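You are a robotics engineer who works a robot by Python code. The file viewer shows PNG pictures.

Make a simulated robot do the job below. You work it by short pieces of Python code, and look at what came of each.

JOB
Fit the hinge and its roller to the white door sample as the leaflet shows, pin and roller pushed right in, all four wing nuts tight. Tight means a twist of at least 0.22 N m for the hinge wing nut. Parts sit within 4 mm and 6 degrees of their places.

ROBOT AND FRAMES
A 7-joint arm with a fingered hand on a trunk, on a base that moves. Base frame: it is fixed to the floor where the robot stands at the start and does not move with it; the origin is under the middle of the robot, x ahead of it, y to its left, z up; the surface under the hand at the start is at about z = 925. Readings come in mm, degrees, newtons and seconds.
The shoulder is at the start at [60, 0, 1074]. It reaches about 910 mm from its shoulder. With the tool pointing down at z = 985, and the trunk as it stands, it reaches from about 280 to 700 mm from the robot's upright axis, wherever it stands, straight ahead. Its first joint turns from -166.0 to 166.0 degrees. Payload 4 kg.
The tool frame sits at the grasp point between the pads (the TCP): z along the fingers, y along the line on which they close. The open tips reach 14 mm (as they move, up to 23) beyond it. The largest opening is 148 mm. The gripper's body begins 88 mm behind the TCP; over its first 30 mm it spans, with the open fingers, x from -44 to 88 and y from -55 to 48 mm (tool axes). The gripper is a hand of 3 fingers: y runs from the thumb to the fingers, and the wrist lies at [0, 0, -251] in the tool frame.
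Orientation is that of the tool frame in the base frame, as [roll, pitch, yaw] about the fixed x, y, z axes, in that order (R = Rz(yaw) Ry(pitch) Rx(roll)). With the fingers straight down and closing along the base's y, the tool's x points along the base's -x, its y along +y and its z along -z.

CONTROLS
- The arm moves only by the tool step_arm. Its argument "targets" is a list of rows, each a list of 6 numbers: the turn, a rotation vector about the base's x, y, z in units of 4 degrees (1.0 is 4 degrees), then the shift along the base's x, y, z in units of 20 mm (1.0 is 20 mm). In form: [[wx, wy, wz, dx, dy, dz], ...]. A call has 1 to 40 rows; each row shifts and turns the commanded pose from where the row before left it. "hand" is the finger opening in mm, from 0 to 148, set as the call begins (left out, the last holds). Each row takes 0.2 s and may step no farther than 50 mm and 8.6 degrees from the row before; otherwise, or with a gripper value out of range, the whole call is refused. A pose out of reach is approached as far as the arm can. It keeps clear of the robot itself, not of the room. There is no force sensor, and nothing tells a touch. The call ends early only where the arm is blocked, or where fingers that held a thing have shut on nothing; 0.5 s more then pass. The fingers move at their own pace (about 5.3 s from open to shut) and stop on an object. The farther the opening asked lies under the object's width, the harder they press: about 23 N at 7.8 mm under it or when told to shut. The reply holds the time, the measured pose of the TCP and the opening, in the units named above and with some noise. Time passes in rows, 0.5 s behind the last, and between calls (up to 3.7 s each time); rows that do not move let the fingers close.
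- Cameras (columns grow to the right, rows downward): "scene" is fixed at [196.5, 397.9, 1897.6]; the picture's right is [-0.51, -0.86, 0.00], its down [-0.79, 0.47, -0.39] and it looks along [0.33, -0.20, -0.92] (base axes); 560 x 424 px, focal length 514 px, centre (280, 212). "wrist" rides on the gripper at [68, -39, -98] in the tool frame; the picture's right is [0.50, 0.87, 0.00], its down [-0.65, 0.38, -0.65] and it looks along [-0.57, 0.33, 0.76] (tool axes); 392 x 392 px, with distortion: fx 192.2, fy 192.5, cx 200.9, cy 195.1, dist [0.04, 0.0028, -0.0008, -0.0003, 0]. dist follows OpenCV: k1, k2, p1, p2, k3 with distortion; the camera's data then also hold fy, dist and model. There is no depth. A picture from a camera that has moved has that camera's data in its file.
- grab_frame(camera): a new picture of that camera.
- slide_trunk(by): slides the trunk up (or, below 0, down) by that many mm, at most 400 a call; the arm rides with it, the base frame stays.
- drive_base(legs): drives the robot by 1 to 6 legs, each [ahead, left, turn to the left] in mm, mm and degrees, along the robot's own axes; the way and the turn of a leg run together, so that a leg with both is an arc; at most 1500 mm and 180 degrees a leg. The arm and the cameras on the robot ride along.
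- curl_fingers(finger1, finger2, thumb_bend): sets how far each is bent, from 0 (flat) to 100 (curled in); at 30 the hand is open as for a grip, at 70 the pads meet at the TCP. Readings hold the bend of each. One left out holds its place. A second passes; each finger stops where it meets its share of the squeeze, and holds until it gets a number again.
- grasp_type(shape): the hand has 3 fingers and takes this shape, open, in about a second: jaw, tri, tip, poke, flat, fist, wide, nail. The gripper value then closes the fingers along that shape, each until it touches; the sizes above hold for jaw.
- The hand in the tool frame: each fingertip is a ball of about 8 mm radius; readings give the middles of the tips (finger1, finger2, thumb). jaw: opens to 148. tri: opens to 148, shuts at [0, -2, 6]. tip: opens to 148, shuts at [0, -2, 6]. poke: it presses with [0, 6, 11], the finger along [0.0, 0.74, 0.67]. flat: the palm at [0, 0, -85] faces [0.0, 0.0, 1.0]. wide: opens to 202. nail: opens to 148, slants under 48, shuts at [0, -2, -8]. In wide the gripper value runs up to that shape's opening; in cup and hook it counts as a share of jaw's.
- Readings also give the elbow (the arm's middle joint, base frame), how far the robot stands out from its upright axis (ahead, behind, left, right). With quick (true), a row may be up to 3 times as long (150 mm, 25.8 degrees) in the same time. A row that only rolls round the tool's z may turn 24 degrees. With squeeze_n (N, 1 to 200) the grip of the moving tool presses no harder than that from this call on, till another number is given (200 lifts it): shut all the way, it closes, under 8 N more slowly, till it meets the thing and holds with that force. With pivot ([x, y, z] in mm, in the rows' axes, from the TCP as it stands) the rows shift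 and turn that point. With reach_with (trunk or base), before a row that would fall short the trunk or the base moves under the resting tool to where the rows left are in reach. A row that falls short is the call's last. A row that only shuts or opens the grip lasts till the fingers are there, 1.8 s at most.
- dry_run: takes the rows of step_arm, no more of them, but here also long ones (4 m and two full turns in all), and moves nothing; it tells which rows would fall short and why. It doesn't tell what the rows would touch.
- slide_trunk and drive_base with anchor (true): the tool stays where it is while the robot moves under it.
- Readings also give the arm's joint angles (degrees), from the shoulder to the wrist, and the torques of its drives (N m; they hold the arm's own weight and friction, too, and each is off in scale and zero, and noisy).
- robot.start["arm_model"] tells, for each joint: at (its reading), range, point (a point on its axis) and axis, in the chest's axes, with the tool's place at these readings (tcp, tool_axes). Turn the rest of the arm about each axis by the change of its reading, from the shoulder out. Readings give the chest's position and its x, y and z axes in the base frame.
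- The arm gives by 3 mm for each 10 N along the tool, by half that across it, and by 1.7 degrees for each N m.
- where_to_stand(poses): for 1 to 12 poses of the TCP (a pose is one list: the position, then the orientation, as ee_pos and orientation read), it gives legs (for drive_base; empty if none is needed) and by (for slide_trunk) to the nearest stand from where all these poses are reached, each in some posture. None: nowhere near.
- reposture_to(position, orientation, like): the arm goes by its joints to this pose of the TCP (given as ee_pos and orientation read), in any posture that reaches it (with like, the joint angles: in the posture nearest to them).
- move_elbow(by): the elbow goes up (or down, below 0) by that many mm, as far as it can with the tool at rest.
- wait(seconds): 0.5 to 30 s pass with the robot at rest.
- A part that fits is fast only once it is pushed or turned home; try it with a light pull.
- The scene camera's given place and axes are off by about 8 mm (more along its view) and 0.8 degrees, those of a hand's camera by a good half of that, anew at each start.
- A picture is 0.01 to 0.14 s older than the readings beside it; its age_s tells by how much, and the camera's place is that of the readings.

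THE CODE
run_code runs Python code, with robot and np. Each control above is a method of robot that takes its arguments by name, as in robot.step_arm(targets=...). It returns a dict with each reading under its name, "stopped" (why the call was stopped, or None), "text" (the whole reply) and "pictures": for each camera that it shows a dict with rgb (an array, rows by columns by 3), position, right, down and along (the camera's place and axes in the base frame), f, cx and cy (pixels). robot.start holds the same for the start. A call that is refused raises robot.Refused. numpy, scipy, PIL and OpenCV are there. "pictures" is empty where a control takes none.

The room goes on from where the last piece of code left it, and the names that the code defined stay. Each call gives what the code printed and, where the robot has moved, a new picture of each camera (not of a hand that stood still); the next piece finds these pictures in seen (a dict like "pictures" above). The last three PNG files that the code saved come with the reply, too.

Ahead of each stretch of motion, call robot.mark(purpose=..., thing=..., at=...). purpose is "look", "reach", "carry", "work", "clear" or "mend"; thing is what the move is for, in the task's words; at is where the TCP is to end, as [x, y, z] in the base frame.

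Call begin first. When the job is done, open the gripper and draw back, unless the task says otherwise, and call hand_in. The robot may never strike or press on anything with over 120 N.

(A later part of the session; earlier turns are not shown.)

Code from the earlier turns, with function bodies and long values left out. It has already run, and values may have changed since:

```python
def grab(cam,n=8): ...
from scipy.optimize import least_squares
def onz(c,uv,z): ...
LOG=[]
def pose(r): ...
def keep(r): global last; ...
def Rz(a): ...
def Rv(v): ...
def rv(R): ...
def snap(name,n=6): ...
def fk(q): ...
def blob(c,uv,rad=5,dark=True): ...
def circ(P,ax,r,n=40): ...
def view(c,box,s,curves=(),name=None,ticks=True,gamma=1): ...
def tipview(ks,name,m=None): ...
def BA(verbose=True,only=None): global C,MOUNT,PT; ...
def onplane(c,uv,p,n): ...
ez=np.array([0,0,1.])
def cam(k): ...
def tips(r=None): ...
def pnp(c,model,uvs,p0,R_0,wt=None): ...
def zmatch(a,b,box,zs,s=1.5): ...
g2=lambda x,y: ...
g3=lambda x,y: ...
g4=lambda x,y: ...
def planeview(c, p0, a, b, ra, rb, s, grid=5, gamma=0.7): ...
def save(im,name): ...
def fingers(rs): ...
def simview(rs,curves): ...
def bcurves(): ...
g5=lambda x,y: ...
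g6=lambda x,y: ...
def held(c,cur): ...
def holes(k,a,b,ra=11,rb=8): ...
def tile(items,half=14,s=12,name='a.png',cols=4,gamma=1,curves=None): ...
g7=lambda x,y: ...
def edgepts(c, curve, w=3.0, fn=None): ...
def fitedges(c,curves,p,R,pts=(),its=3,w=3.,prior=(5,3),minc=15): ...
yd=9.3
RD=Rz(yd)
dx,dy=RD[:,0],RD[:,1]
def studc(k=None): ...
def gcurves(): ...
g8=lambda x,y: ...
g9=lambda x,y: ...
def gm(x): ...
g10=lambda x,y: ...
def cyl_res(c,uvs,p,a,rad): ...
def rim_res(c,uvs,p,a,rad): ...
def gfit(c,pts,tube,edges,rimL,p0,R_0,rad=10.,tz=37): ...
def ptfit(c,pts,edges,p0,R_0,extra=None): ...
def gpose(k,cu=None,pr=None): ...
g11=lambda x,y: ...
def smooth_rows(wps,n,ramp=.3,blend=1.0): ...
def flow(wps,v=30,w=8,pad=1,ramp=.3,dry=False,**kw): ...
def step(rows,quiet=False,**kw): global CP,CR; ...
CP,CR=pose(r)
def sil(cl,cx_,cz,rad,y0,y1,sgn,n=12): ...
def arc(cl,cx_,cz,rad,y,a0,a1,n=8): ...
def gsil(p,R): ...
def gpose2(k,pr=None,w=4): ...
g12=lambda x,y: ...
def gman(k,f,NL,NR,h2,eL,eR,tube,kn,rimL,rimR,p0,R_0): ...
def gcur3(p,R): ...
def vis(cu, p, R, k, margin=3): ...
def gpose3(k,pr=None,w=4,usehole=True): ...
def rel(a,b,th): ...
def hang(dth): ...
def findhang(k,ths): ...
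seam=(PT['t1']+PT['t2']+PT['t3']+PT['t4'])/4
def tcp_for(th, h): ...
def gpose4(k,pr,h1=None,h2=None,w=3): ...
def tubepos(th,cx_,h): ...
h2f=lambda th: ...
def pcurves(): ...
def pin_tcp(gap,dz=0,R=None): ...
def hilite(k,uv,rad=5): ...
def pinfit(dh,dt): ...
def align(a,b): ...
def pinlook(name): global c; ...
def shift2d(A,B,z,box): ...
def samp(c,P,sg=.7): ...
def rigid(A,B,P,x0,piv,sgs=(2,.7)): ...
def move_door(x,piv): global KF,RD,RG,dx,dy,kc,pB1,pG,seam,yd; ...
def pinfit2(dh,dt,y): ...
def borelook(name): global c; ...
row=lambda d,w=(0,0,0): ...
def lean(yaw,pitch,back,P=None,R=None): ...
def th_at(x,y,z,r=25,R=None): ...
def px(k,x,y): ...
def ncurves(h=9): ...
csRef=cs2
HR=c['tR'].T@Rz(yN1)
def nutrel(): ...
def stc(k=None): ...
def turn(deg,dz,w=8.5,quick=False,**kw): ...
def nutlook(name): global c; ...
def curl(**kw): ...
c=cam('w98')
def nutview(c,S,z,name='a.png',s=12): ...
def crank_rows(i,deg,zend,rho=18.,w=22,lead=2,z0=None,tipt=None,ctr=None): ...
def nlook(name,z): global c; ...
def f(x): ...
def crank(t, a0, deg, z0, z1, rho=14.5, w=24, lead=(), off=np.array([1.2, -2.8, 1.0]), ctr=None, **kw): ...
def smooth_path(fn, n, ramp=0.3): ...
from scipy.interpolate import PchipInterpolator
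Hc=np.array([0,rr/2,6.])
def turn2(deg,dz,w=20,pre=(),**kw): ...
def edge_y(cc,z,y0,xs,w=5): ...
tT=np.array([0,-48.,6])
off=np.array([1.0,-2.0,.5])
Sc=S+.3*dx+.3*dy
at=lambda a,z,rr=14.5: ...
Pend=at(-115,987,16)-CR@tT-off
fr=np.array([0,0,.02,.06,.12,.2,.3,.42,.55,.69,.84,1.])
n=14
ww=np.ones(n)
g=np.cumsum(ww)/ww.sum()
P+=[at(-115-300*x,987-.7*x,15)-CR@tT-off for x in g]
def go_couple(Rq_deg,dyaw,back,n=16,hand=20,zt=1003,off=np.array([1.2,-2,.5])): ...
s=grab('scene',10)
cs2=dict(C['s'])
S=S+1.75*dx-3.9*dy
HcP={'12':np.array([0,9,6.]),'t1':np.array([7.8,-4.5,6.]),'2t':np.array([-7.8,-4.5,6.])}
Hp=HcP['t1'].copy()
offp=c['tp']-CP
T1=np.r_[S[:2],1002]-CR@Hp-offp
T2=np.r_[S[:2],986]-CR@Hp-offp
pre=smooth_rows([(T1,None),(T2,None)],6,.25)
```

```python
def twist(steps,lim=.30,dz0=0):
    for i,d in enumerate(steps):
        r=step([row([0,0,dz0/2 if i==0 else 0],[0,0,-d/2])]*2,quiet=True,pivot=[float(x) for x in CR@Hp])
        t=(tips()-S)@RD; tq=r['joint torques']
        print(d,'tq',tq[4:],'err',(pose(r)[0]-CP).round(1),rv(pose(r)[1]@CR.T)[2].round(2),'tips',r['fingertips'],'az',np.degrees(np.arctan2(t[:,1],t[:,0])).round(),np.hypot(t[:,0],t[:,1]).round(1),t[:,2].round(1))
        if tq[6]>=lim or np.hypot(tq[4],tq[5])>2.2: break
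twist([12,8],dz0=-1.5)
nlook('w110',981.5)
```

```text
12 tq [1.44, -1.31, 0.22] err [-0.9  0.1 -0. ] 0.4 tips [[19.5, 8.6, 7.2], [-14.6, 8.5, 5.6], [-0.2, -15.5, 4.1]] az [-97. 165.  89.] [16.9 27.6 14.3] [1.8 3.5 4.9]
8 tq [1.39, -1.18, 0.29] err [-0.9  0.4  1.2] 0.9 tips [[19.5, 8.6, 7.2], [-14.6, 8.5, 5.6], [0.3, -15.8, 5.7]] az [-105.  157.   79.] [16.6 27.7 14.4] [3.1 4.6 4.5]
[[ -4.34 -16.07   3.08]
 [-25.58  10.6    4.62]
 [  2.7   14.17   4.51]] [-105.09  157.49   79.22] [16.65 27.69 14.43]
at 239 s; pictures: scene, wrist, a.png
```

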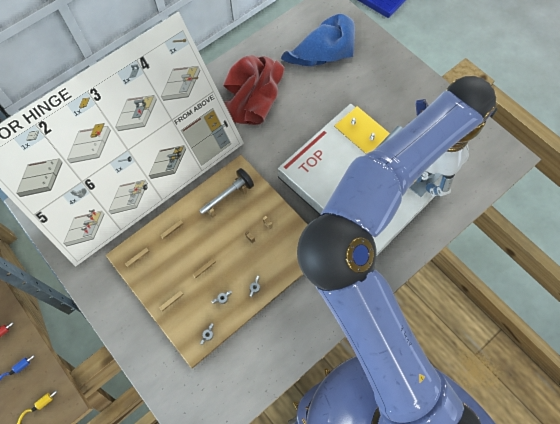

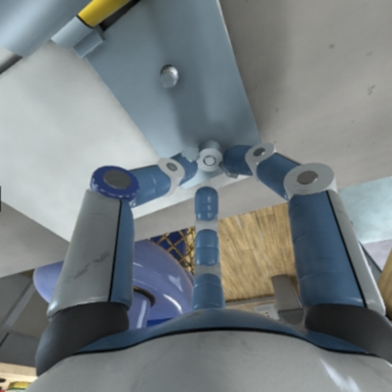

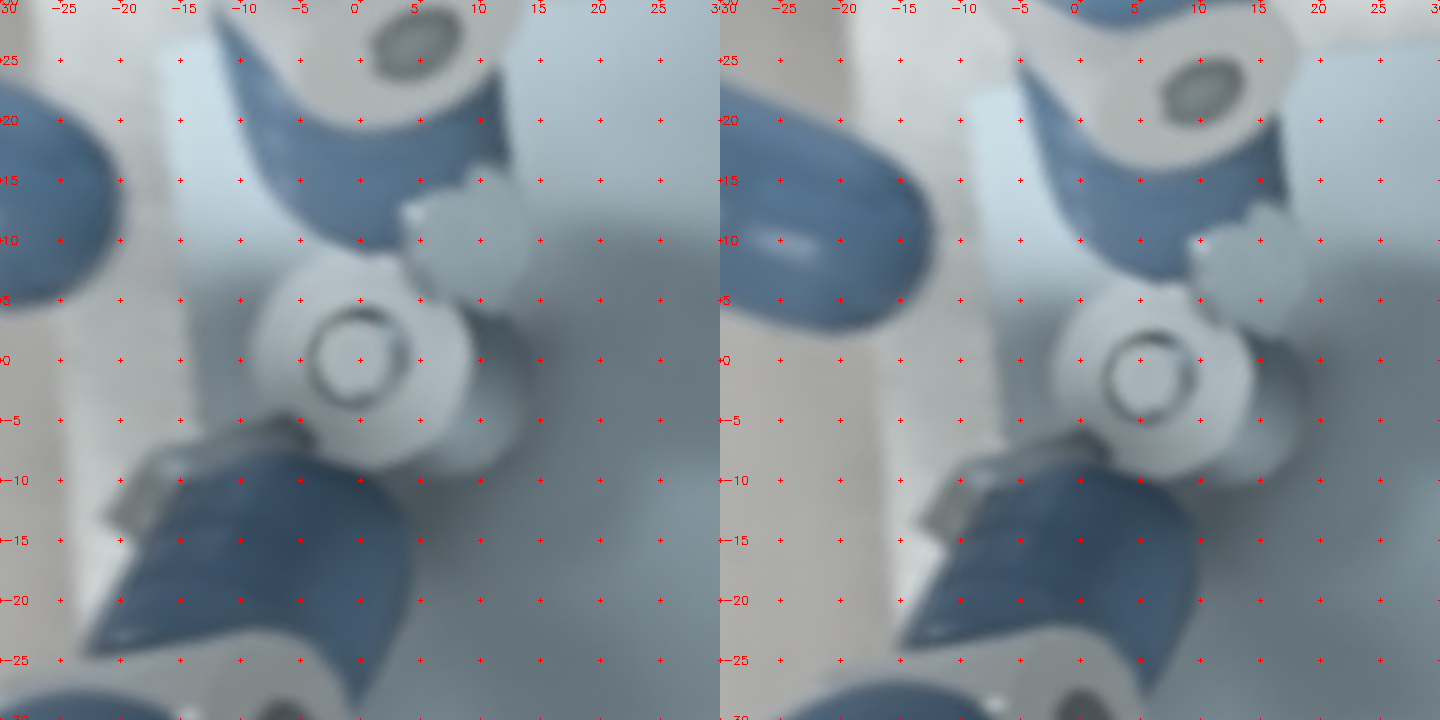

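```python
AM=robot.start['arm_model']
def fk(r):
    q=np.array(r['joint angles'])-np.array(AM['at']); R=np.eye(3); t=np.zeros(3); ax=[];pt=[];Rs=[]
    for i in range(7):
        a=R@np.array(AM['axis'][i]); p=R@np.array(AM['point'][i])+t; Q=Rv(a/np.linalg.norm(a)*q[i])
        R=Q@R; t=Q@(t-p)+p; ax.append(a);pt.append(p);Rs.append(R)
    return np.array(ax),np.array(pt)/1000,Rs,(R@np.array(AM['tcp'])+t)/1000
def greg(r):
    ax,pt,Rs,tcp=fk(r); Y=np.zeros((7,21))
    for j in range(7):
        for i in range(j,7): Y[j,3*i:3*i+3]=np.cross(-ez,ax[j])@Rs[i]
    return Y
L_=[r_ for r_ in LOG if 'joint torques' in r_]; Ys=np.array([greg(r_) for r_ in L_]); Tq_=np.array([r_['joint torques'] for r_ in L_])
GM=[]
for j in range(7):
    A=np.c_[Ys[:,j],np.ones(len(L_))]; sg=[.3,.6,.25,.5,.12,.12,.03][j]
    o=least_squares(lambda x:np.r_[(A@x-Tq_[:,j])/sg,x[:-1]/100],np.linalg.lstsq(np.r_[A,np.eye(22)*.01],np.r_[Tq_[:,j],np.zeros(22)],rcond=None)[0],loss='cauchy'); GM.append(o.x); print(j,np.median(abs(A@o.x-Tq_[:,j])).round(3))
def wrench(r,P):
    Y=greg(r); d=np.array(r['joint torques'])-np.array([np.r_[Y[j],1]@GM[j] for j in range(7)])
    ax,pt,Rs,tcp=fk(r); Pc=tcp+(P-pose(r)[0])/1000
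    J=np.c_[np.cross(ax,Pc-pt),ax]; sg=np.array([.35,.7,.3,.6,.13,.13,.025])
    A=np.r_[J/sg[:,None],np.diag([0,0,0,1/.1,1/.1,0])]; x=np.linalg.lstsq(A,np.r_[d/sg,np.zeros(6)],rcond=None)[0]
    return np.r_[x[:3]@RD,x[5]]
for r_ in LOG[-9:]: print(r_['time'],wrench(r_,S).round(2))
```

```text
0 0.206
1 0.497
2 0.178
3 0.499
4 0.078
5 0.071
6 0.013
212.7 [ 0.96 -5.74 -2.75 -0.  ]
218.6 [ 0.22 -0.22 -0.25 -0.01]
221.3 [-0.46  0.66 -0.16  0.  ]
224.2 [-0.09  0.36 -0.63 -0.01]
230.7 [  4.51 -14.35  -1.02  -0.03]
234.6 [-0.24 -0.22 -0.43  0.  ]
237.3 [ 2.45 -1.8   1.01 -0.06]
238.2 [ 5.65 -4.31 -1.87 -0.24]
239.1 [ 5.16 -4.26 -1.16 -0.32]
at 239 s; pictures: none, as the robot has not moved
```

```python
def twist(steps,lim=.36,dz0=0,bal=.2):
    for i,d in enumerate(steps):
        w_=wrench(last,S); sh=-bal*(RD@np.r_[w_[:2],0])+(dz0 if i==0 else 0)*ez
        r=step([row(sh/2,[0,0,-d/2])]*2,quiet=True,pivot=[float(x) for x in CR@Hp])
        t=(tips()-S)@RD; w_=wrench(r,S)
        print(d,'wrench',w_.round(2),'err',(pose(r)[0]-CP).round(1),rv(pose(r)[1]@CR.T)[2].round(2),'az',np.degrees(np.arctan2(t[:,1],t[:,0])).round(),np.hypot(t[:,0],t[:,1]).round(1),t[:,2].round(1),r['stopped'])
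        if -w_[3]>=lim or np.hypot(*w_[:2])>9: break
twist([9])
nlook('w111',981.5)
```

```text
9 wrench [ 2.57 -2.09 -0.34 -0.45] err [ 0.9 -1.5  0.2] 0.7 az [-107.  151.   63.] [18.  26.7 14.2] [2.1 3.7 2.9] None
[[ -5.41 -17.18   2.11]
 [-23.31  13.01   3.7 ]
 [  6.44  12.62   2.86]] [-107.49  150.83   62.95] [18.02 26.69 14.17]
at 240 s; pictures: scene, wrist, a.png
```

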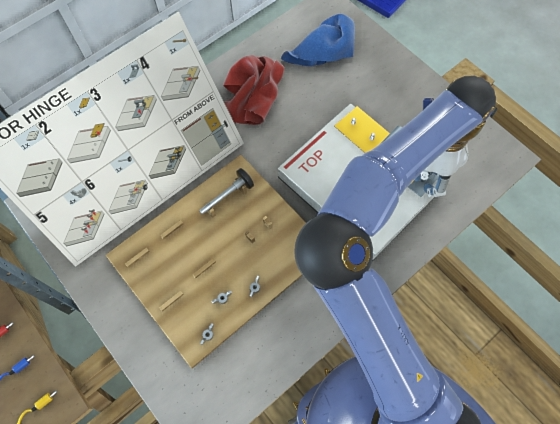

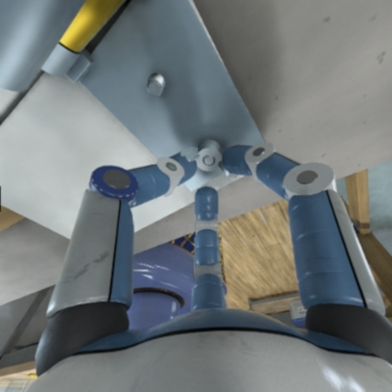

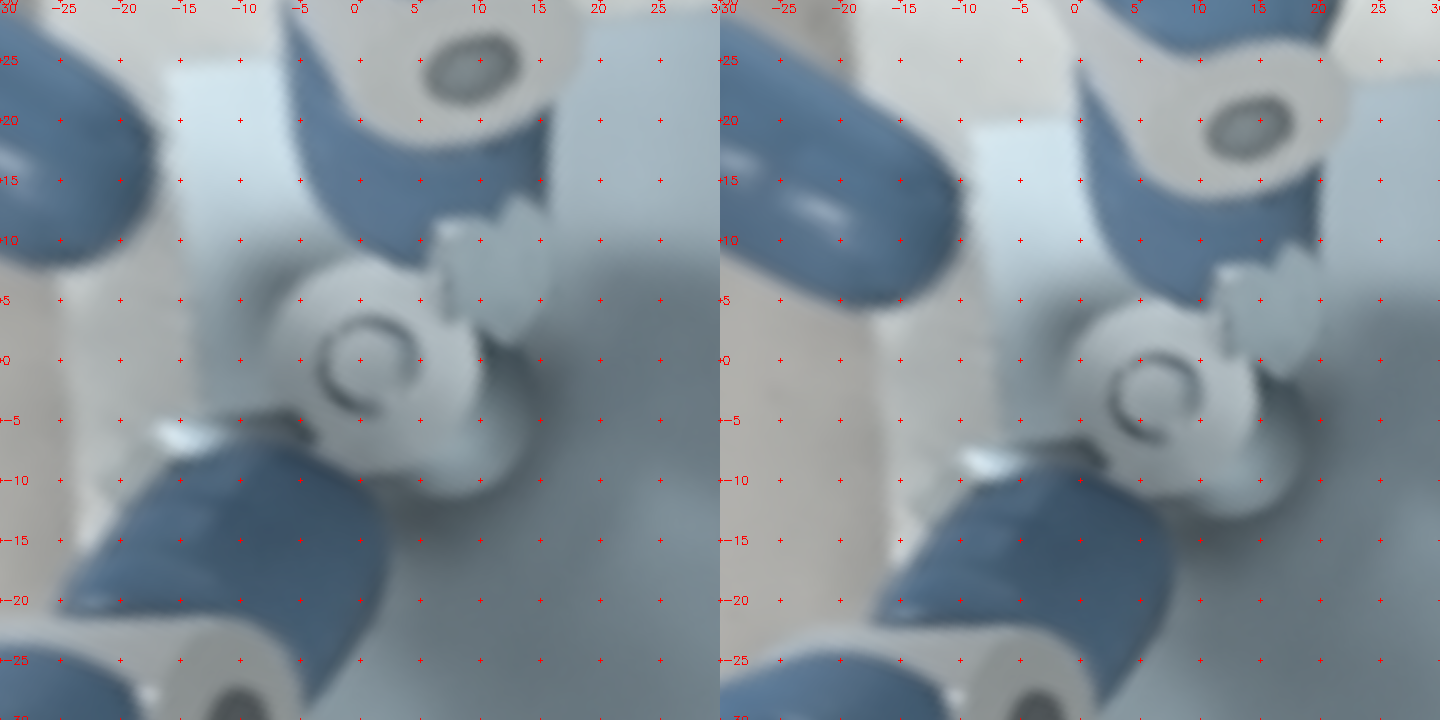

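```python
S4=S.copy()
def leave_to(N,yaw_now,yaw_to,n=20,zs=1030,off=np.array([1.0,-1.5,.5]),back=14,Rto=None):
    P0=CP.copy();R0_=CR.copy(); pv=CP+CR@Hp
    P1=pv+Rz(back)@(P0-pv); G=np.r_[N[:2],975.5]-off
    mid=np.r_[P1[:2]*.8+G[:2]*.2,zs]; m2=np.r_[P1[:2]*.12+G[:2]*.88,1012]
    pp=PchipInterpolator([0,.06,.18,.36,.82,1],np.array([P0,P1+ez,P1+28*ez,mid,m2,G]))
    yy=PchipInterpolator([0,.06,.18,.9,1],[0,back,back,yaw_to-yaw_now,yaw_to-yaw_now])
    rows=smooth_path(lambda t:(pp(t),Rz(float(yy(t)))@R0_),n,.12)
    a=np.array(rows); print(np.linalg.norm(a[:,:3],axis=1).max()*4,np.linalg.norm(a[:,3:],axis=1).max()*20); return rows
yawof=lambda R:np.degrees(np.arctan2(-R[0,1],R[1,1]))
print(yawof(CR))
N=np.r_[PT['n3'][:2]+[.5,-.3],947.7]; yN=129.
rows=leave_to(N,yawof(CR)-360,yN-300)
robot.mark(purpose='reach',thing='wing nut',at=[float(N[0]),float(N[1]),951.])
r=step(rows,hand=34)
def boardlook(name):
    global c
    snap(name); c=cam(name); print((tips()-N)@Rz(yN))
    u=Rz(yN)[:,0];v=Rz(yN)[:,1]
    save(np.hstack([view(c,(166,120,246,200),9,[N+cu@Rz(yN).T for cu in ncurves(12)],gamma=.8),planeview(c,N+10*ez,u,v,(-30,30),(-30,30),12,gamma=.8)]),'a.png')
boardlook('w112')
s=grab('scene',10); cs2=dict(C['s']); cs2['rgb']=s['rgb']
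```

```text
128.00000000000085
9.246149925777685 37.42190216019886
t 244.6 stop None | pos [448.9 320.9 973.9] err [ 1.56 -2.27 -1.1 ] rerr [-0.21  0.07  0.1 ] | gap 34.1 bend [61.0, 61.0, 61.0] 
   tips [[21.7, 11.5, 6.0], [-20.6, 11.8, 6.4], [-0.3, -24.9, 5.9]] 
   q [-80.7, 48.9, -90.2, 116.1, 51.5, 73.4, 51.4] tq [-0.46, -14.91, -4.8, -4.63, 0.01, -0.11, -0.07]
[[-21.74 -13.01  20.2 ]
 [ -0.92  23.81  19.88]
 [ 20.78 -12.08  20.21]]
at 245 s; pictures: scene, wrist, a.png
```

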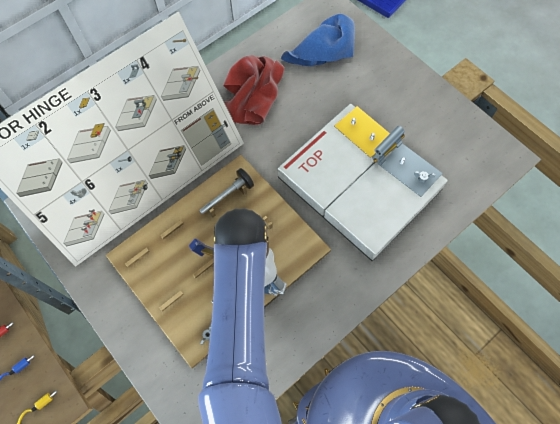

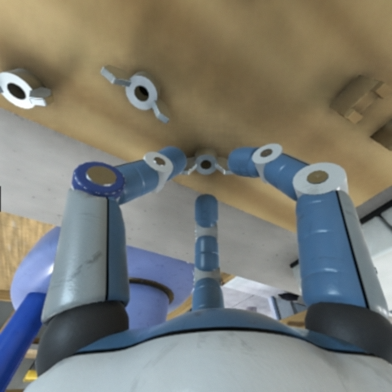

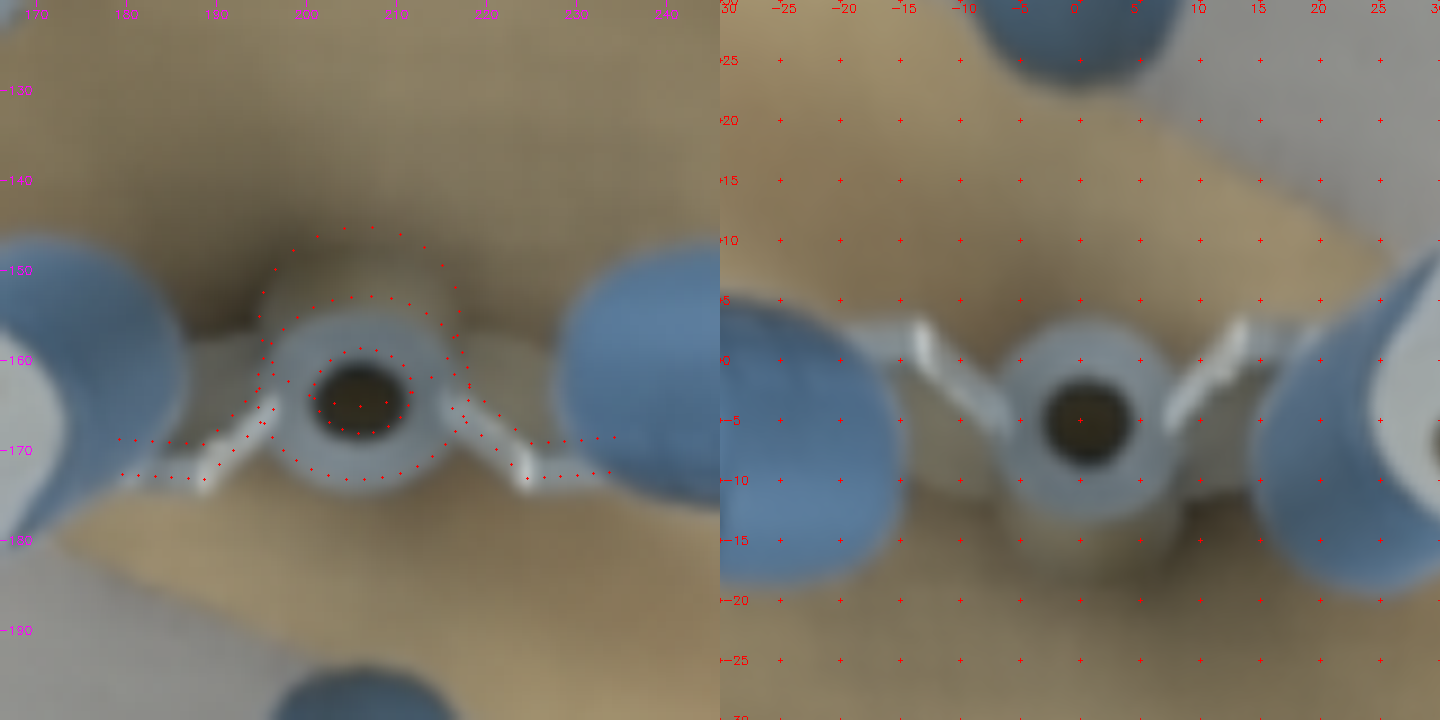

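```python
def doorpts():
    out=[]
    for xr,yr in (((-118,118),(42,150)),((20,122),(-38,40))):
        gx,gy=np.meshgrid(np.arange(*xr,1.5),np.arange(*yr,1.5)); out.append(np.c_[gx.ravel(),gy.ravel()])
    for xr,yr in (((-135,-118),(-30,150)),((118,135),(-30,150)),((-125,125),(145,165)),((-125,-20),(-42,-28))):
        gx,gy=np.meshgrid(np.arange(*xr,1.5),np.arange(*yr,1.5)); out.append(np.c_[gx.ravel(),gy.ravel()])
    g=np.vstack(out); return np.r_[seam[:2],967]+np.outer(g[:,0],dx)+np.outer(g[:,1],dy)
piv=S4.copy(); d4=S4-np.r_[444.6,-58.2,0]
xs=rigid(csRef,cs2,doorpts(),[d4[0],d4[1],4.],np.r_[444.6,-58.2,967],sgs=(3,1.5,.7)); print(d4)
move_door(xs,np.r_[444.6,-58.2,967]); csRef=cs2
print(yd,seam,[PT[k] for k in('t1','t2','t3','t4')],S4)
view(cs2,(330,95,460,205),8,studc(),'b.png')
tile([(k,PT['t3']) for k in('w108','w109','w110','w111')],half=18,s=11,cols=4,curves=lambda k:[circ(np.r_[PT['t3'][:2],982.3],ez,3.1,16)],name='a.png')
```

```text
rigid [ 13.23 -10.68   4.03] med 22.150459964416935
[ 14.02 -11.61 982.37]
13.217672534571552 [546.64 -47.32 981.16] [array([635.92, -26.41, 981.12]), array([585.98, -38.24, 981.11]), array([507.87, -56.5 , 981.28]), array([456.79, -68.13, 981.14])] [458.62 -69.81 982.37]
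0 w108 origin (np.int64(242), np.int64(84))
1 w109 origin (np.int64(179), np.int64(54))
2 w110 origin (np.int64(149), np.int64(65))
3 w111 origin (np.int64(135), np.int64(75))
at 245 s; pictures: b.png, a.png
```

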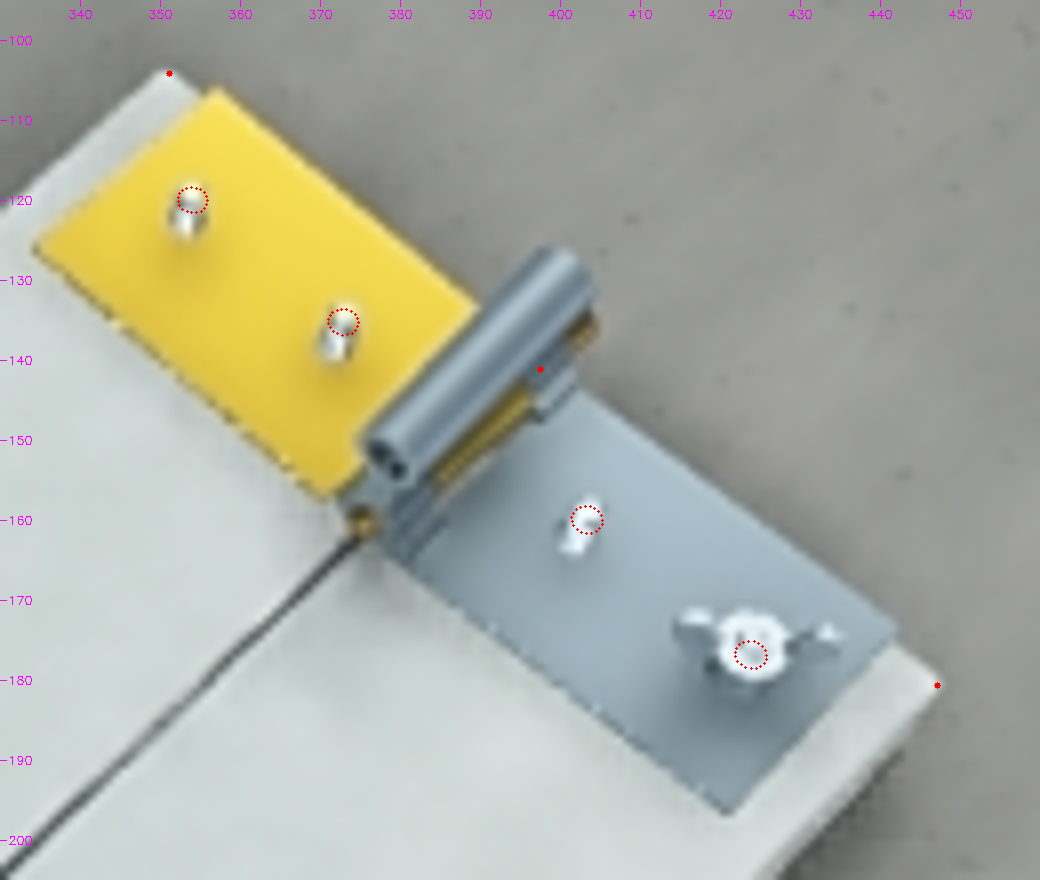

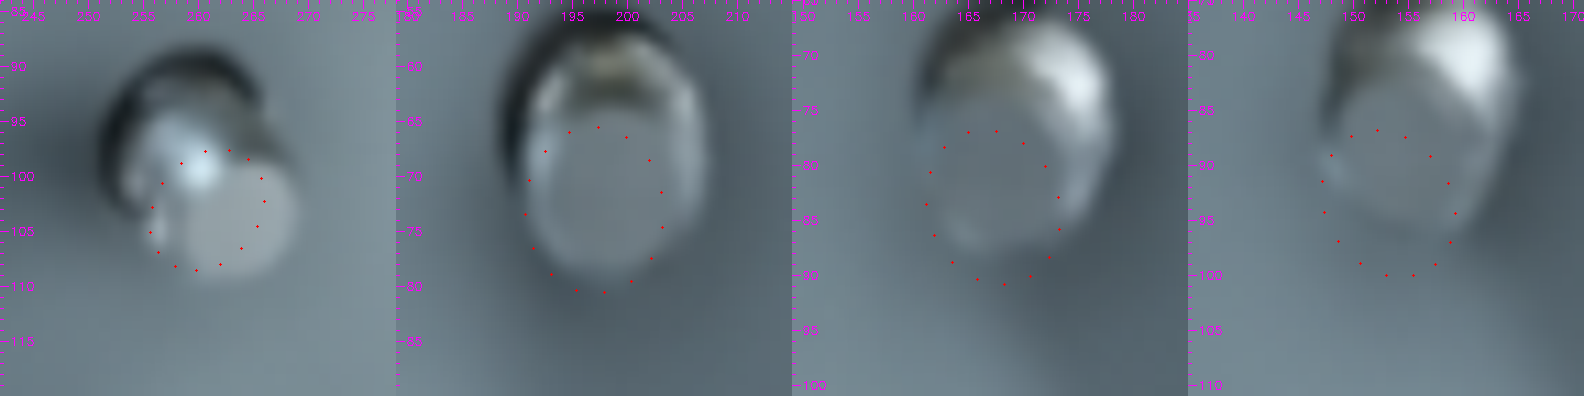

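```python
T3=np.array([onz(cam(k),uv,982.3) for k,uv in (('w108',(263.6,104)),('w109',(198.5,71.5)),('w110',(168.3,80.5)),('w111',(154.5,89.2)))]);print(T3)
from scipy.optimize import minimize
def fpts(rs):
    P=[];Rr=[]
    for F in fingers(rs):
        P.append(np.vstack([np.linspace(F[0],F[1],7),np.linspace(F[1],F[2],8)[1:],np.linspace(F[2],F[3],5)[1:]]))
    return np.array(P),np.r_[np.linspace(8,8.7,7),np.linspace(8.7,11,8)[1:],np.full(4,12.)]
def sd_cyl_y(P,x,z,r,y0,y1):
    a=np.hypot(P[...,0]-x,P[...,2]-z)-r;b=np.abs(P[...,1]-(y0+y1)/2)-(y1-y0)/2
    return np.hypot(np.maximum(a,0),np.maximum(b,0))+np.minimum(np.maximum(a,b),0)
def sd_cyl_z(P,x,r,z0,z1):
    a=np.hypot(P[...,0]-x,P[...,1])-r;b=np.abs(P[...,2]-(z0+z1)/2)-(z1-z0)/2
    return np.hypot(np.maximum(a,0),np.maximum(b,0))+np.minimum(np.maximum(a,b),0)
WPOLY=np.array([(7.7,0),(13.2,10.5),(20,9.7),(20.5,3),(14,-7),(9,-8)],float)
def sd_wing(P,x,az):
    Q=(P-[x,0,0])@Rz(az);q=np.stack([np.abs(Q[...,0]),Q[...,2]],-1);A=WPOLY;E=np.roll(A,-1,0)-A
    W=q[...,None,:]-A;t=np.clip((W*E).sum(-1)/(E*E).sum(-1),0,1);d=np.linalg.norm(W-t[...,None]*E,axis=-1).min(-1)
    ins=((E[:,0]*W[...,1]-E[:,1]*W[...,0])<0).all(-1);a=np.where(ins,-d,d);b=np.abs(Q[...,1])-1.7
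    return np.hypot(np.maximum(a,0),np.maximum(b,0))+np.minimum(np.maximum(a,b),0)
def clear(P,Rr,oaz=33):
    d={'tube':sd_cyl_y(P,40.2,25,9.35,-36,36),'knuckle':sd_cyl_y(P,40.2,-4.3,9.3,-47,47),'plate':P[...,2]+12}
    d['outer']=sd_cyl_z(P,-51.5,4,-12,1) if oaz is None else np.minimum(sd_cyl_z(P,-51.5,9.1,-12,1),sd_wing(P,-51.5,oaz))
    return {k:(v-Rr).min() for k,v in d.items()}
def couple_pose(x,az,side):
    # x: alongA,zA,alongB,zB,roll about AB ; fingers 0(f1),1(f2) of the model
    u=Rz(az)[:,0];n=Rz(az)[:,1]
    A=x[0]*u+8.7*n+x[1]*ez;B=-x[2]*u-8.7*n+x[3]*ez
    if side<0: A,B=B,A
    ex=(A-B);L=np.linalg.norm(ex);ex/=L;r=L/np.sqrt(3);zz=-ez+ex*ex[2];zz/=np.linalg.norm(zz);R=Rv(ex*x[4])@np.c_[ex,np.cross(zz,ex),zz]
    return (A+B)/2-R@[0,r/2,6],R,r
def best_couple(az,oaz=33,want=3.):
    best=None
    for side in(1,-1):
        def f(x):
            p,R,r=couple_pose(x,az,side);P,Rr=fpts(r);P=p+P@R.T;cl=clear(P,Rr,oaz)
            own=min((sd_cyl_z(P,0,9.1,-12,0)-Rr).min()+.7,(sd_wing(P,0,az)-Rr).min()+1.7,(sd_wing(P[2],0,az)-Rr).min()-2)
            tilt=np.degrees(np.arccos(-R[2,2]))
            return sum(max(want-v,0)**2 for v in cl.values())+4*max(-own,0)**2+(tilt/25)**2+((x[0]-13.5)/3)**2+((x[2]-13.5)/3)**2+((x[1]-3.5)/6)**2+((x[3]-3.5)/6)**2
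        for r0 in(-25,0,25):
            o=minimize(f,[13.5,3.5,13.5,3.5,r0],method='L-BFGS-B',bounds=[(11,17),(-2,9)]*2+[(-55,55)])
            if best is None or o.fun<best[0]: best=(o.fun,o.x,side)
    return best
import time;t0=time.time()
for az in range(0,180,15):
    b=best_couple(az);p,R,r=couple_pose(b[1],az,b[2]);P,Rr=fpts(r);P=p+P@R.T
    print(az,round(b[0],1),b[1].round(1),b[2],'up',(-R[:,2]).round(2),{k:round(float(v),1) for k,v in clear(P,Rr).items()})
print(time.time()-t0)
```

```text
[[508.58 -58.24 982.3 ]
 [508.7  -57.12 982.3 ]
 [509.23 -57.48 982.3 ]
 [509.44 -58.16 982.3 ]]
0 0.4 [13.2  5.  13.8  2.5 12.9] -1 up [-0.18  0.15  0.97] {'tube': 2.9, 'knuckle': 11.2, 'plate': 6.5, 'outer': 6.4}
15 1.5 [ 11.5   7.9  13.4   2.5 -13.9] 1 up [-0.29  0.02  0.96] {'tube': 2.8, 'knuckle': 16.0, 'plate': 2.9, 'outer': 4.2}
30 3.6 [12.   6.  15.7 -1.1 32.1] -1 up [-0.55  0.09  0.83] {'tube': 2.9, 'knuckle': 13.4, 'plate': 2.9, 'outer': 10.8}
45 1.8 [11.5  8.7 12.2  4.3 12.7] 1 up [ 0.2  -0.17  0.97] {'tube': 2.9, 'knuckle': 19.6, 'plate': 8.3, 'outer': 2.8}
60 0.1 [13.1  4.  13.3  3.5  7.7] 1 up [ 0.13 -0.01  0.99] {'tube': 4.0, 'knuckle': 17.7, 'plate': 7.5, 'outer': 3.0}
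75 0.0 [13.5  3.4 13.6  3.8 -3.3] 1 up [-0.06 -0.01  1.  ] {'tube': 3.0, 'knuckle': 15.9, 'plate': 5.9, 'outer': 5.4}
90 0.7 [ 13.6   2.8  13.6   7.1 -12.4] 1 up [-0.25 -0.01  0.97] {'tube': 2.9, 'knuckle': 15.7, 'plate': 3.0, 'outer': 10.9}
105 2.4 [11.9  8.7 12.   7.3 20.1] -1 up [-0.18 -0.29  0.94] {'tube': 2.8, 'knuckle': 13.7, 'plate': 11.3, 'outer': 2.8}
120 6.7 [11.   5.3 11.   9.  22. ] -1 up [-0.25 -0.3   0.92] {'tube': 1.5, 'knuckle': 12.9, 'plate': 9.3, 'outer': 1.9}
135 8.9 [13.6 -0.8 11.   9.   8.9] -1 up [-0.33 -0.1   0.94] {'tube': 1.0, 'knuckle': 12.1, 'plate': 3.2, 'outer': 1.7}
150 8.5 [ 13.8  -2.   11.    9.  -12.1] -1 up [-0.35  0.18  0.92] {'tube': 0.9, 'knuckle': 12.2, 'plate': 2.0, 'outer': 3.3}
165 2.2 [13.8  1.  11.   9.  -5.2] 1 up [-0.21 -0.17  0.96] {'tube': 2.7, 'knuckle': 13.1, 'plate': 5.0, 'outer': 2.9}
16.04861545562744
at 245 s; pictures: none, as the robot has not moved
```

```python
def grip_nut(uv0,name):
    global N,c,Hp,HR
    hu=blob(c,uv0,8); N=onz(c,hu,947.7); offp=c['tp']-CP; print(hu,N,offp)
    rows=smooth_rows([(np.r_[N[:2]-offp[:2],951.3-offp[2]*.5],None)],4,.3)
    step(rows,quiet=True); step([[0]*6],hand=4,squeeze_n=7.8)
    snap(name); c=cam(name); print((tips()-N)@Rz(yN))
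    hu=blob(c,(207,181),9); Nn=onz(c,hu,947.7); Hp=(Nn-c['tp'])@c['tR']; HR=c['tR'].T@Rz(yN); print(hu,Hp)
    view(c,(160,135,255,220),10,held(c,ncurves(12)),'a.png',gamma=.7)
grip_nut((206,164.7),'w113')
```

```text
(np.float64(206.08637970142956), np.float64(164.5881890594503)) [447.5  321.23 947.7 ] [ 1.69 -0.93 -1.65]
t 246.8 stop None | pos [447.1 321.2 951.6] err [ 1.29 -0.96 -0.52] rerr [-0.21  0.07  0.1 ] | gap 16.0 bend [67.0, 66.0, 66.0] 
   tips [[12.9, 7.4, 5.0], [-11.8, 8.6, 5.1], [-0.1, -14.4, 5.0]] 
   q [-79.9, 49.7, -87.5, 118.2, 53.6, 70.5, 50.1] tq [-0.35, -14.59, -5.04, -4.3, 0.07, -0.03, -0.05]
[[-12.63  -7.15  -1.1 ]
 [ -1.36  14.86  -1.15]
 [ 12.75  -6.75  -1.15]]
(np.float64(207.8271571831139), np.float64(182.65163984421054)) [-1.97  1.65  3.83]
at 247 s; pictures: scene, wrist, a.png
```

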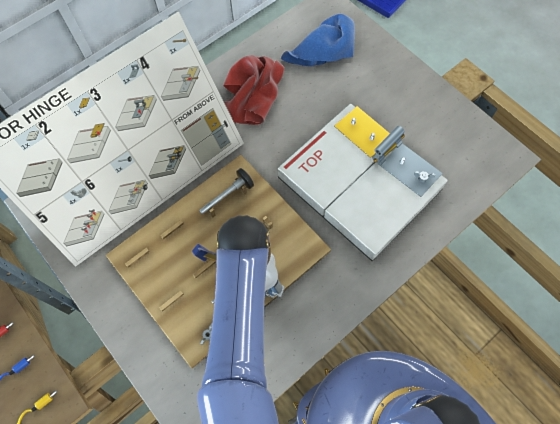

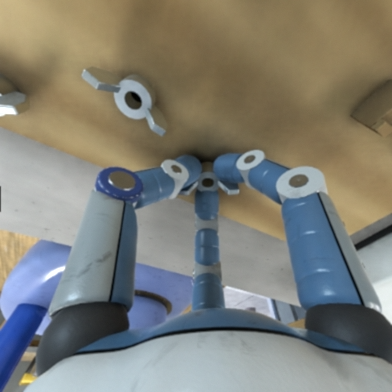

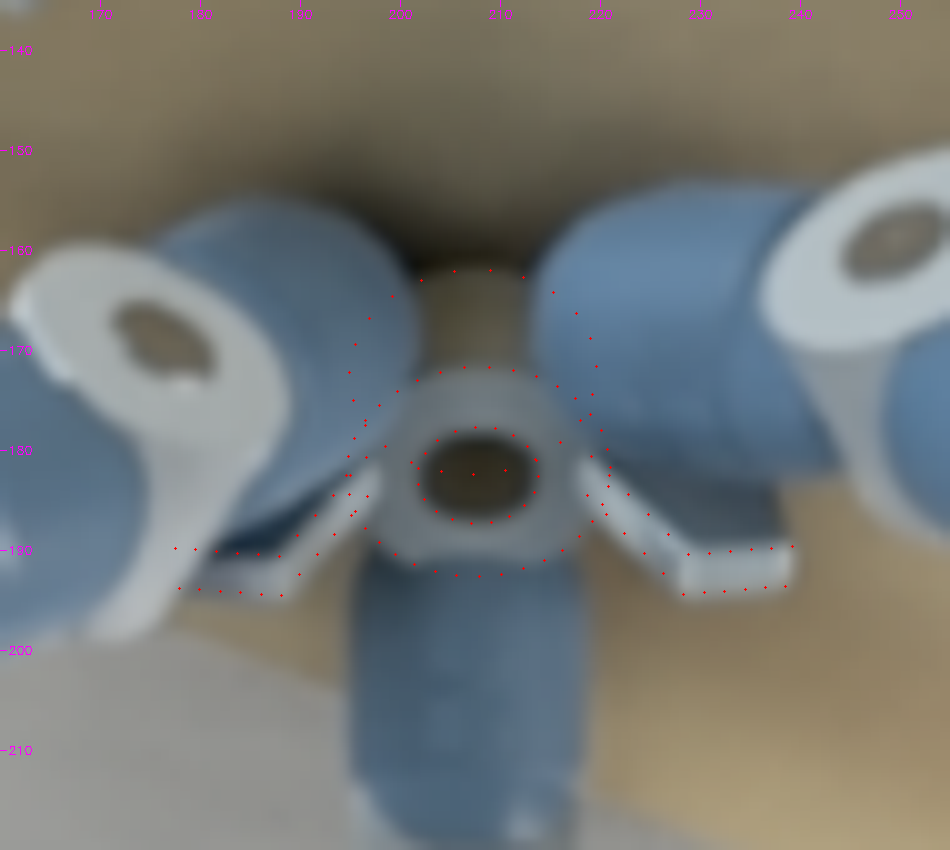

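```python
S=np.array([509.1,-57.8,982.3])
def nutrel(): 
    b=c['tp']+c['tR']@(Hp-12*HR[:,2]); print('nut bottom rel stud top',(b-S)@RD,'axis',RD.T@c['tR']@HR[:,2]); return b
def carry_nut(dyaw,appr,n=20,off=np.array([1.0,-1.2,-.3]),zs=1030):
    P0=CP.copy();R0_=CR.copy();Rs=Rz(dyaw)@CR;Ts=S+(12+20)*ez-Rs@Hp-off
    pp=PchipInterpolator([0,.08,.2,.4,.85,1],np.array([P0,P0+16*ez,P0+[0,-10,55],np.r_[P0[:2]*.75+Ts[:2]*.25,zs],Ts+appr,Ts]))
    yy=PchipInterpolator([0,.15,.9,1],[0,0,dyaw,dyaw])
    rows=smooth_path(lambda t:(pp(t),Rz(float(yy(t)))@R0_),n,.15)
    a=np.array(rows); print(np.linalg.norm(a[:,:3],axis=1).max()*4,np.linalg.norm(a[:,3:],axis=1).max()*20)
    robot.mark(purpose='carry',thing='wing nut',at=[float(x) for x in Ts-28*ez]); return rows
r=step(carry_nut((yd+150-360)-(yN-300),np.array([-8,22,12.])))
def hoverlook(name):
    global c
    snap(name); c=cam(name); nutrel(); print('wrench',wrench(last,S))
    view(c,(172,135,242,205),14,held(c,ncurves(12))+[circ(S,ez,3.0,16),circ(S-12.8*ez,ez,3.9,20)],'a.png',gamma=.75)
hoverlook('w114')
```

```text
3.0265755864581387 42.06944332278012
t 251.1 stop None | pos [ 511.5  -58.7 1017.1] err [ 1.04 -3.11 -1.33] rerr [ 0.07 -0.12  0.18] | gap 15.9 bend [67.0, 66.0, 66.0] 
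   tips [[11.8, 7.3, 5.2], [-14.6, 8.5, 5.2], [0.7, -12.3, 4.8]] 
   q [-10.9, 50.7, -76.3, 83.7, 49.2, 83.5, 41.2] tq [-0.51, -20.19, -5.12, -4.44, 0.1, -0.12, -0.04]
nut bottom rel stud top [ 0.69 -0.46 19.03] axis [-0.01 -0.    1.  ]
wrench [ 0.12 -0.04 -0.11 -0.01]
at 251 s; pictures: scene, wrist, a.png
```

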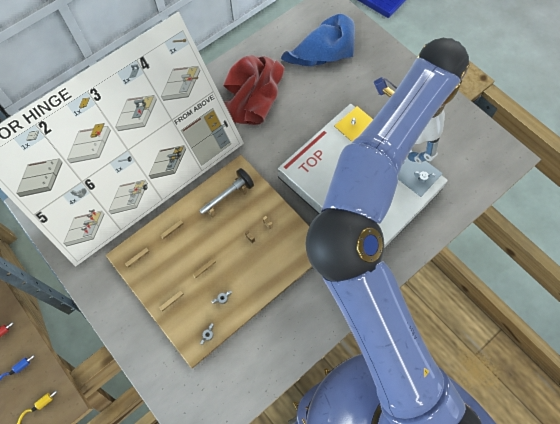

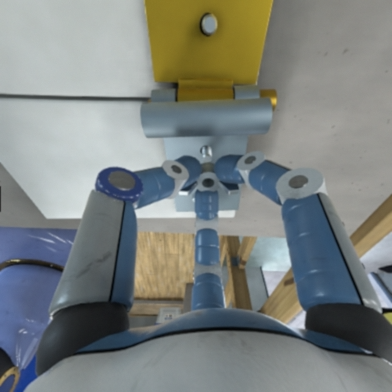

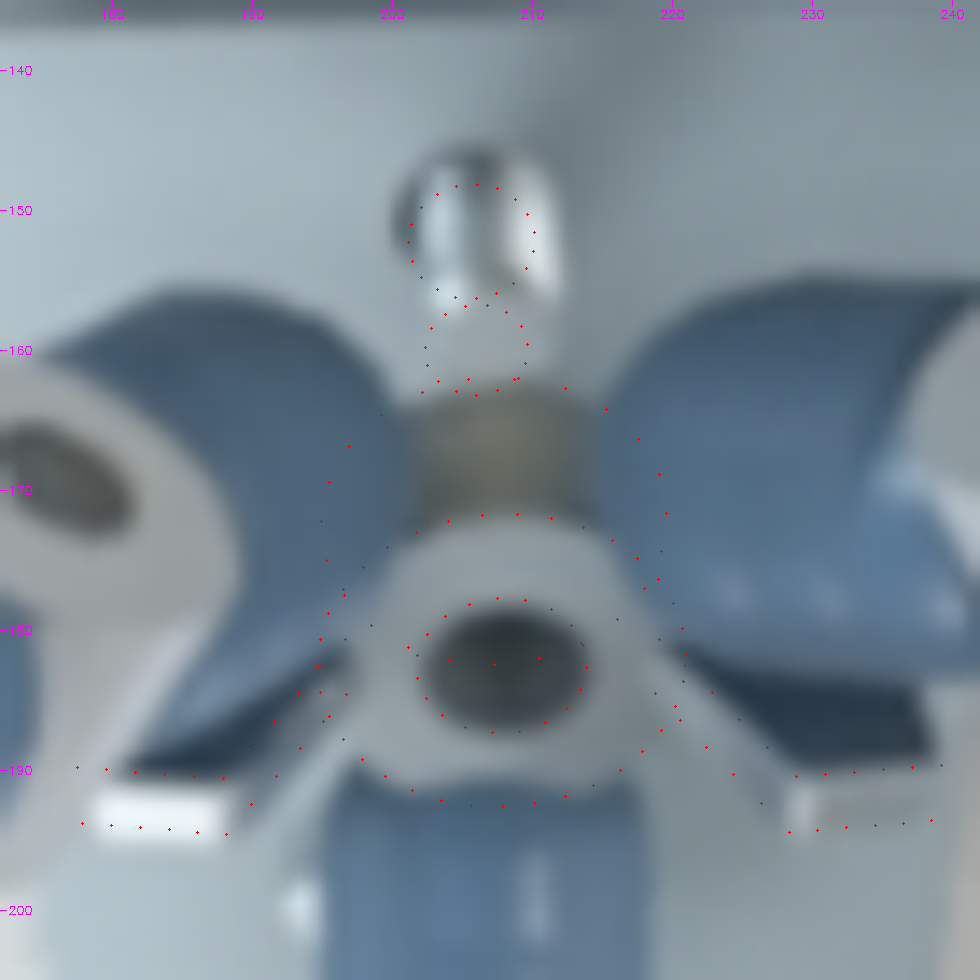

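```python
S=onz(c,(207.0,159.3),982.3); print(S)
def lower(depth):
    b=c['tp']+c['tR']@(Hp-12*HR[:,2]); d=S-b; print(d)
    return step([row([d[0]*f,d[1]*f,(d[2]-depth)*g]) for f,g in zip([.3,.4,.3,0,0,0,0],np.array([2.5,6,6,4,2.5,2,1.5])/24.5)])
r=lower(3.5); hoverlook('w115')
```

```text
[509.94 -58.39 982.3 ]
[  0.06  -0.3  -19.03]
t 252.8 stop None | pos [513.1 -58.2 995.9] err [ 2.58 -2.31  0.  ] rerr [ 0.07 -0.12  0.18] | gap 15.9 bend [67.0, 67.0, 66.0] 
   tips [[12.1, 7.0, 5.3], [-12.3, 8.0, 5.2], [0.4, -14.5, 4.9]] 
   q [-10.9, 51.8, -74.9, 85.7, 50.2, 80.8, 40.4] tq [-0.2, -18.49, -4.42, -3.91, 0.07, -0.13, -0.05]
nut bottom rel stud top [ 0.85 -0.59 -2.48] axis [-0.01 -0.    1.  ]
wrench [-0.05 -0.31 -3.1  -0.  ]
at 253 s; pictures: scene, wrist, a.png
```

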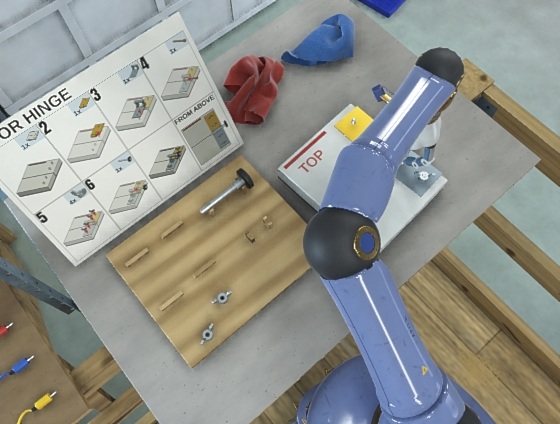

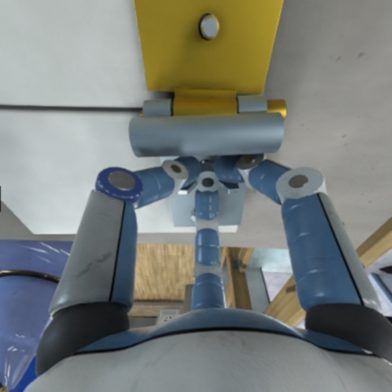

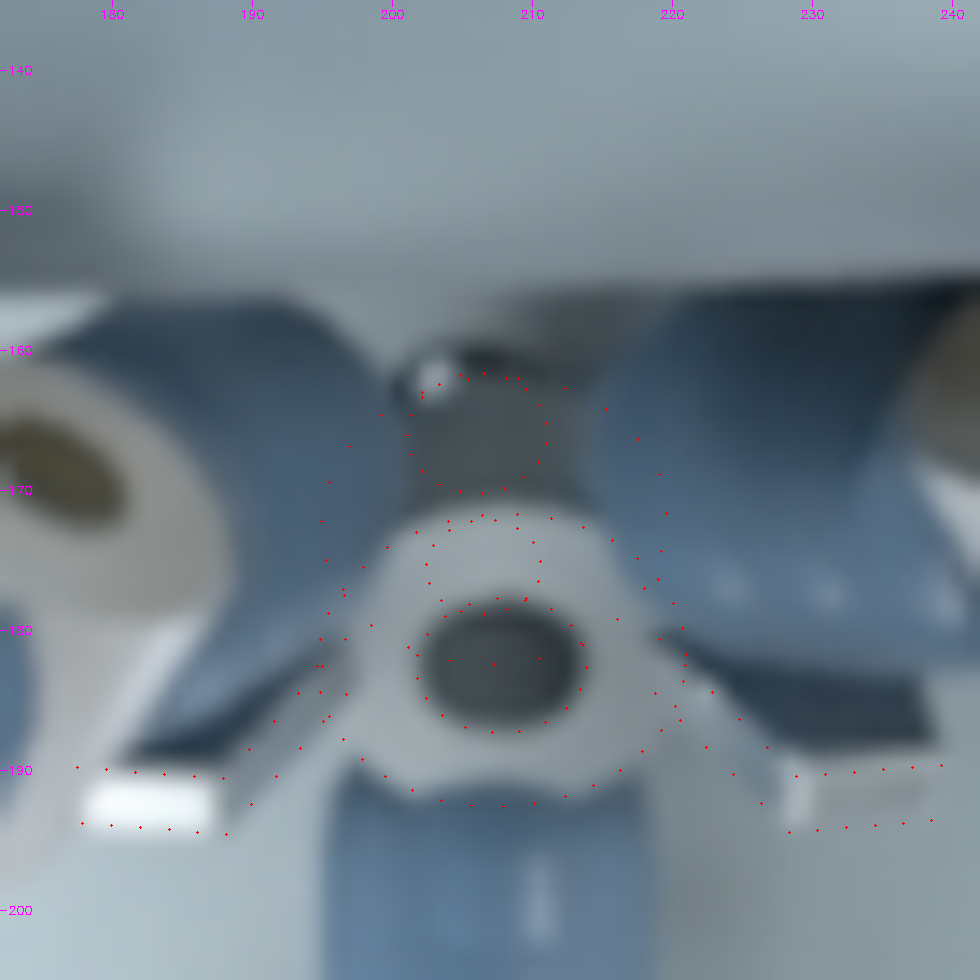

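```python
r=step([row(.3*dy-1.3*ez),row(.3*dy-1.5*ez),row(-1.2*ez)]); hoverlook('w116')
```

```text
t 253.9 stop None | pos [511.6 -57.  991.3] err [ 1.21 -1.69 -0.6 ] rerr [-0.03 -0.1   0.18] | gap 16.0 bend [67.0, 67.0, 66.0] 
   tips [[12.1, 7.0, 5.3], [-12.3, 8.0, 5.2], [0.4, -14.5, 4.9]] 
   q [-11.2, 51.9, -74.7, 86.5, 50.4, 80.1, 40.2] tq [-1.01, -19.2, -3.98, -4.25, 0.55, 0.18, -0.08]
nut bottom rel stud top [ 0.24  1.6  -6.39] axis [-0.01 -0.    1.  ]
wrench [ 1.38  1.   -1.84  0.03]
at 254 s; pictures: scene, wrist, a.png
```

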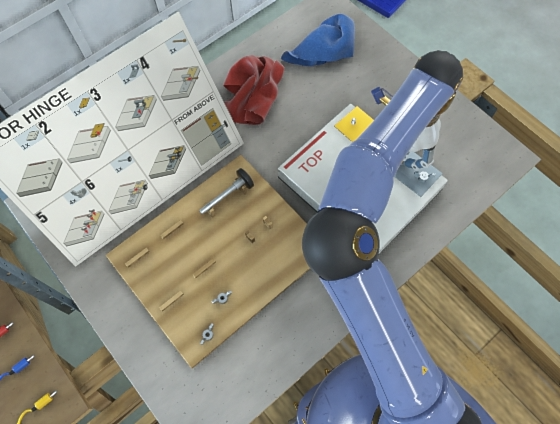

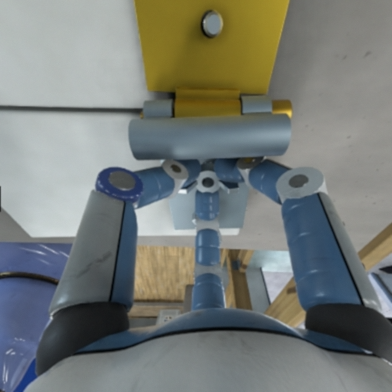

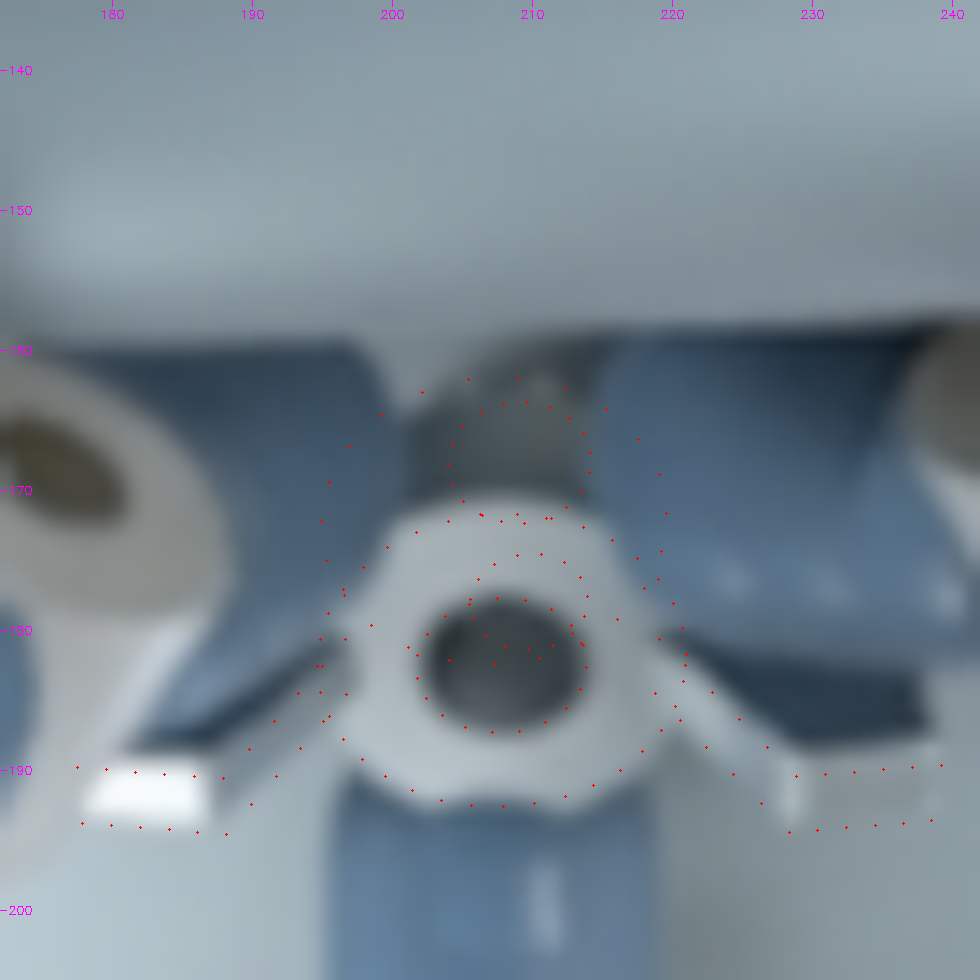

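```python
r=step([row(-.9*dx-.9*dy-.5*ez),row(-.5*dx-.5*dy-1.0*ez,[0,0,-4]),row(-1.0*ez,[0,0,-4])],pivot=[float(x) for x in CR@Hp]); hoverlook('w117')
```

```text
t 255.1 stop None | pos [511.2 -58.5 989. ] err [ 1.74 -1.17 -0.4 ] rerr [ 0.05 -0.13  0.38] | gap 15.9 bend [67.0, 66.0, 66.0] 
   tips [[12.5, 6.3, 4.9], [-13.8, 7.7, 5.6], [0.4, -14.5, 4.9]] 
   q [-11.0, 52.8, -75.4, 86.7, 51.5, 80.5, 47.1] tq [0.25, -20.37, -5.83, -4.15, -0.31, -0.13, -0.01]
nut bottom rel stud top [-1.07  0.45 -9.2 ] axis [-0.01 -0.    1.  ]
wrench [-1.32 -0.38  1.23 -0.04]
at 255 s; pictures: scene, wrist, a.png
```

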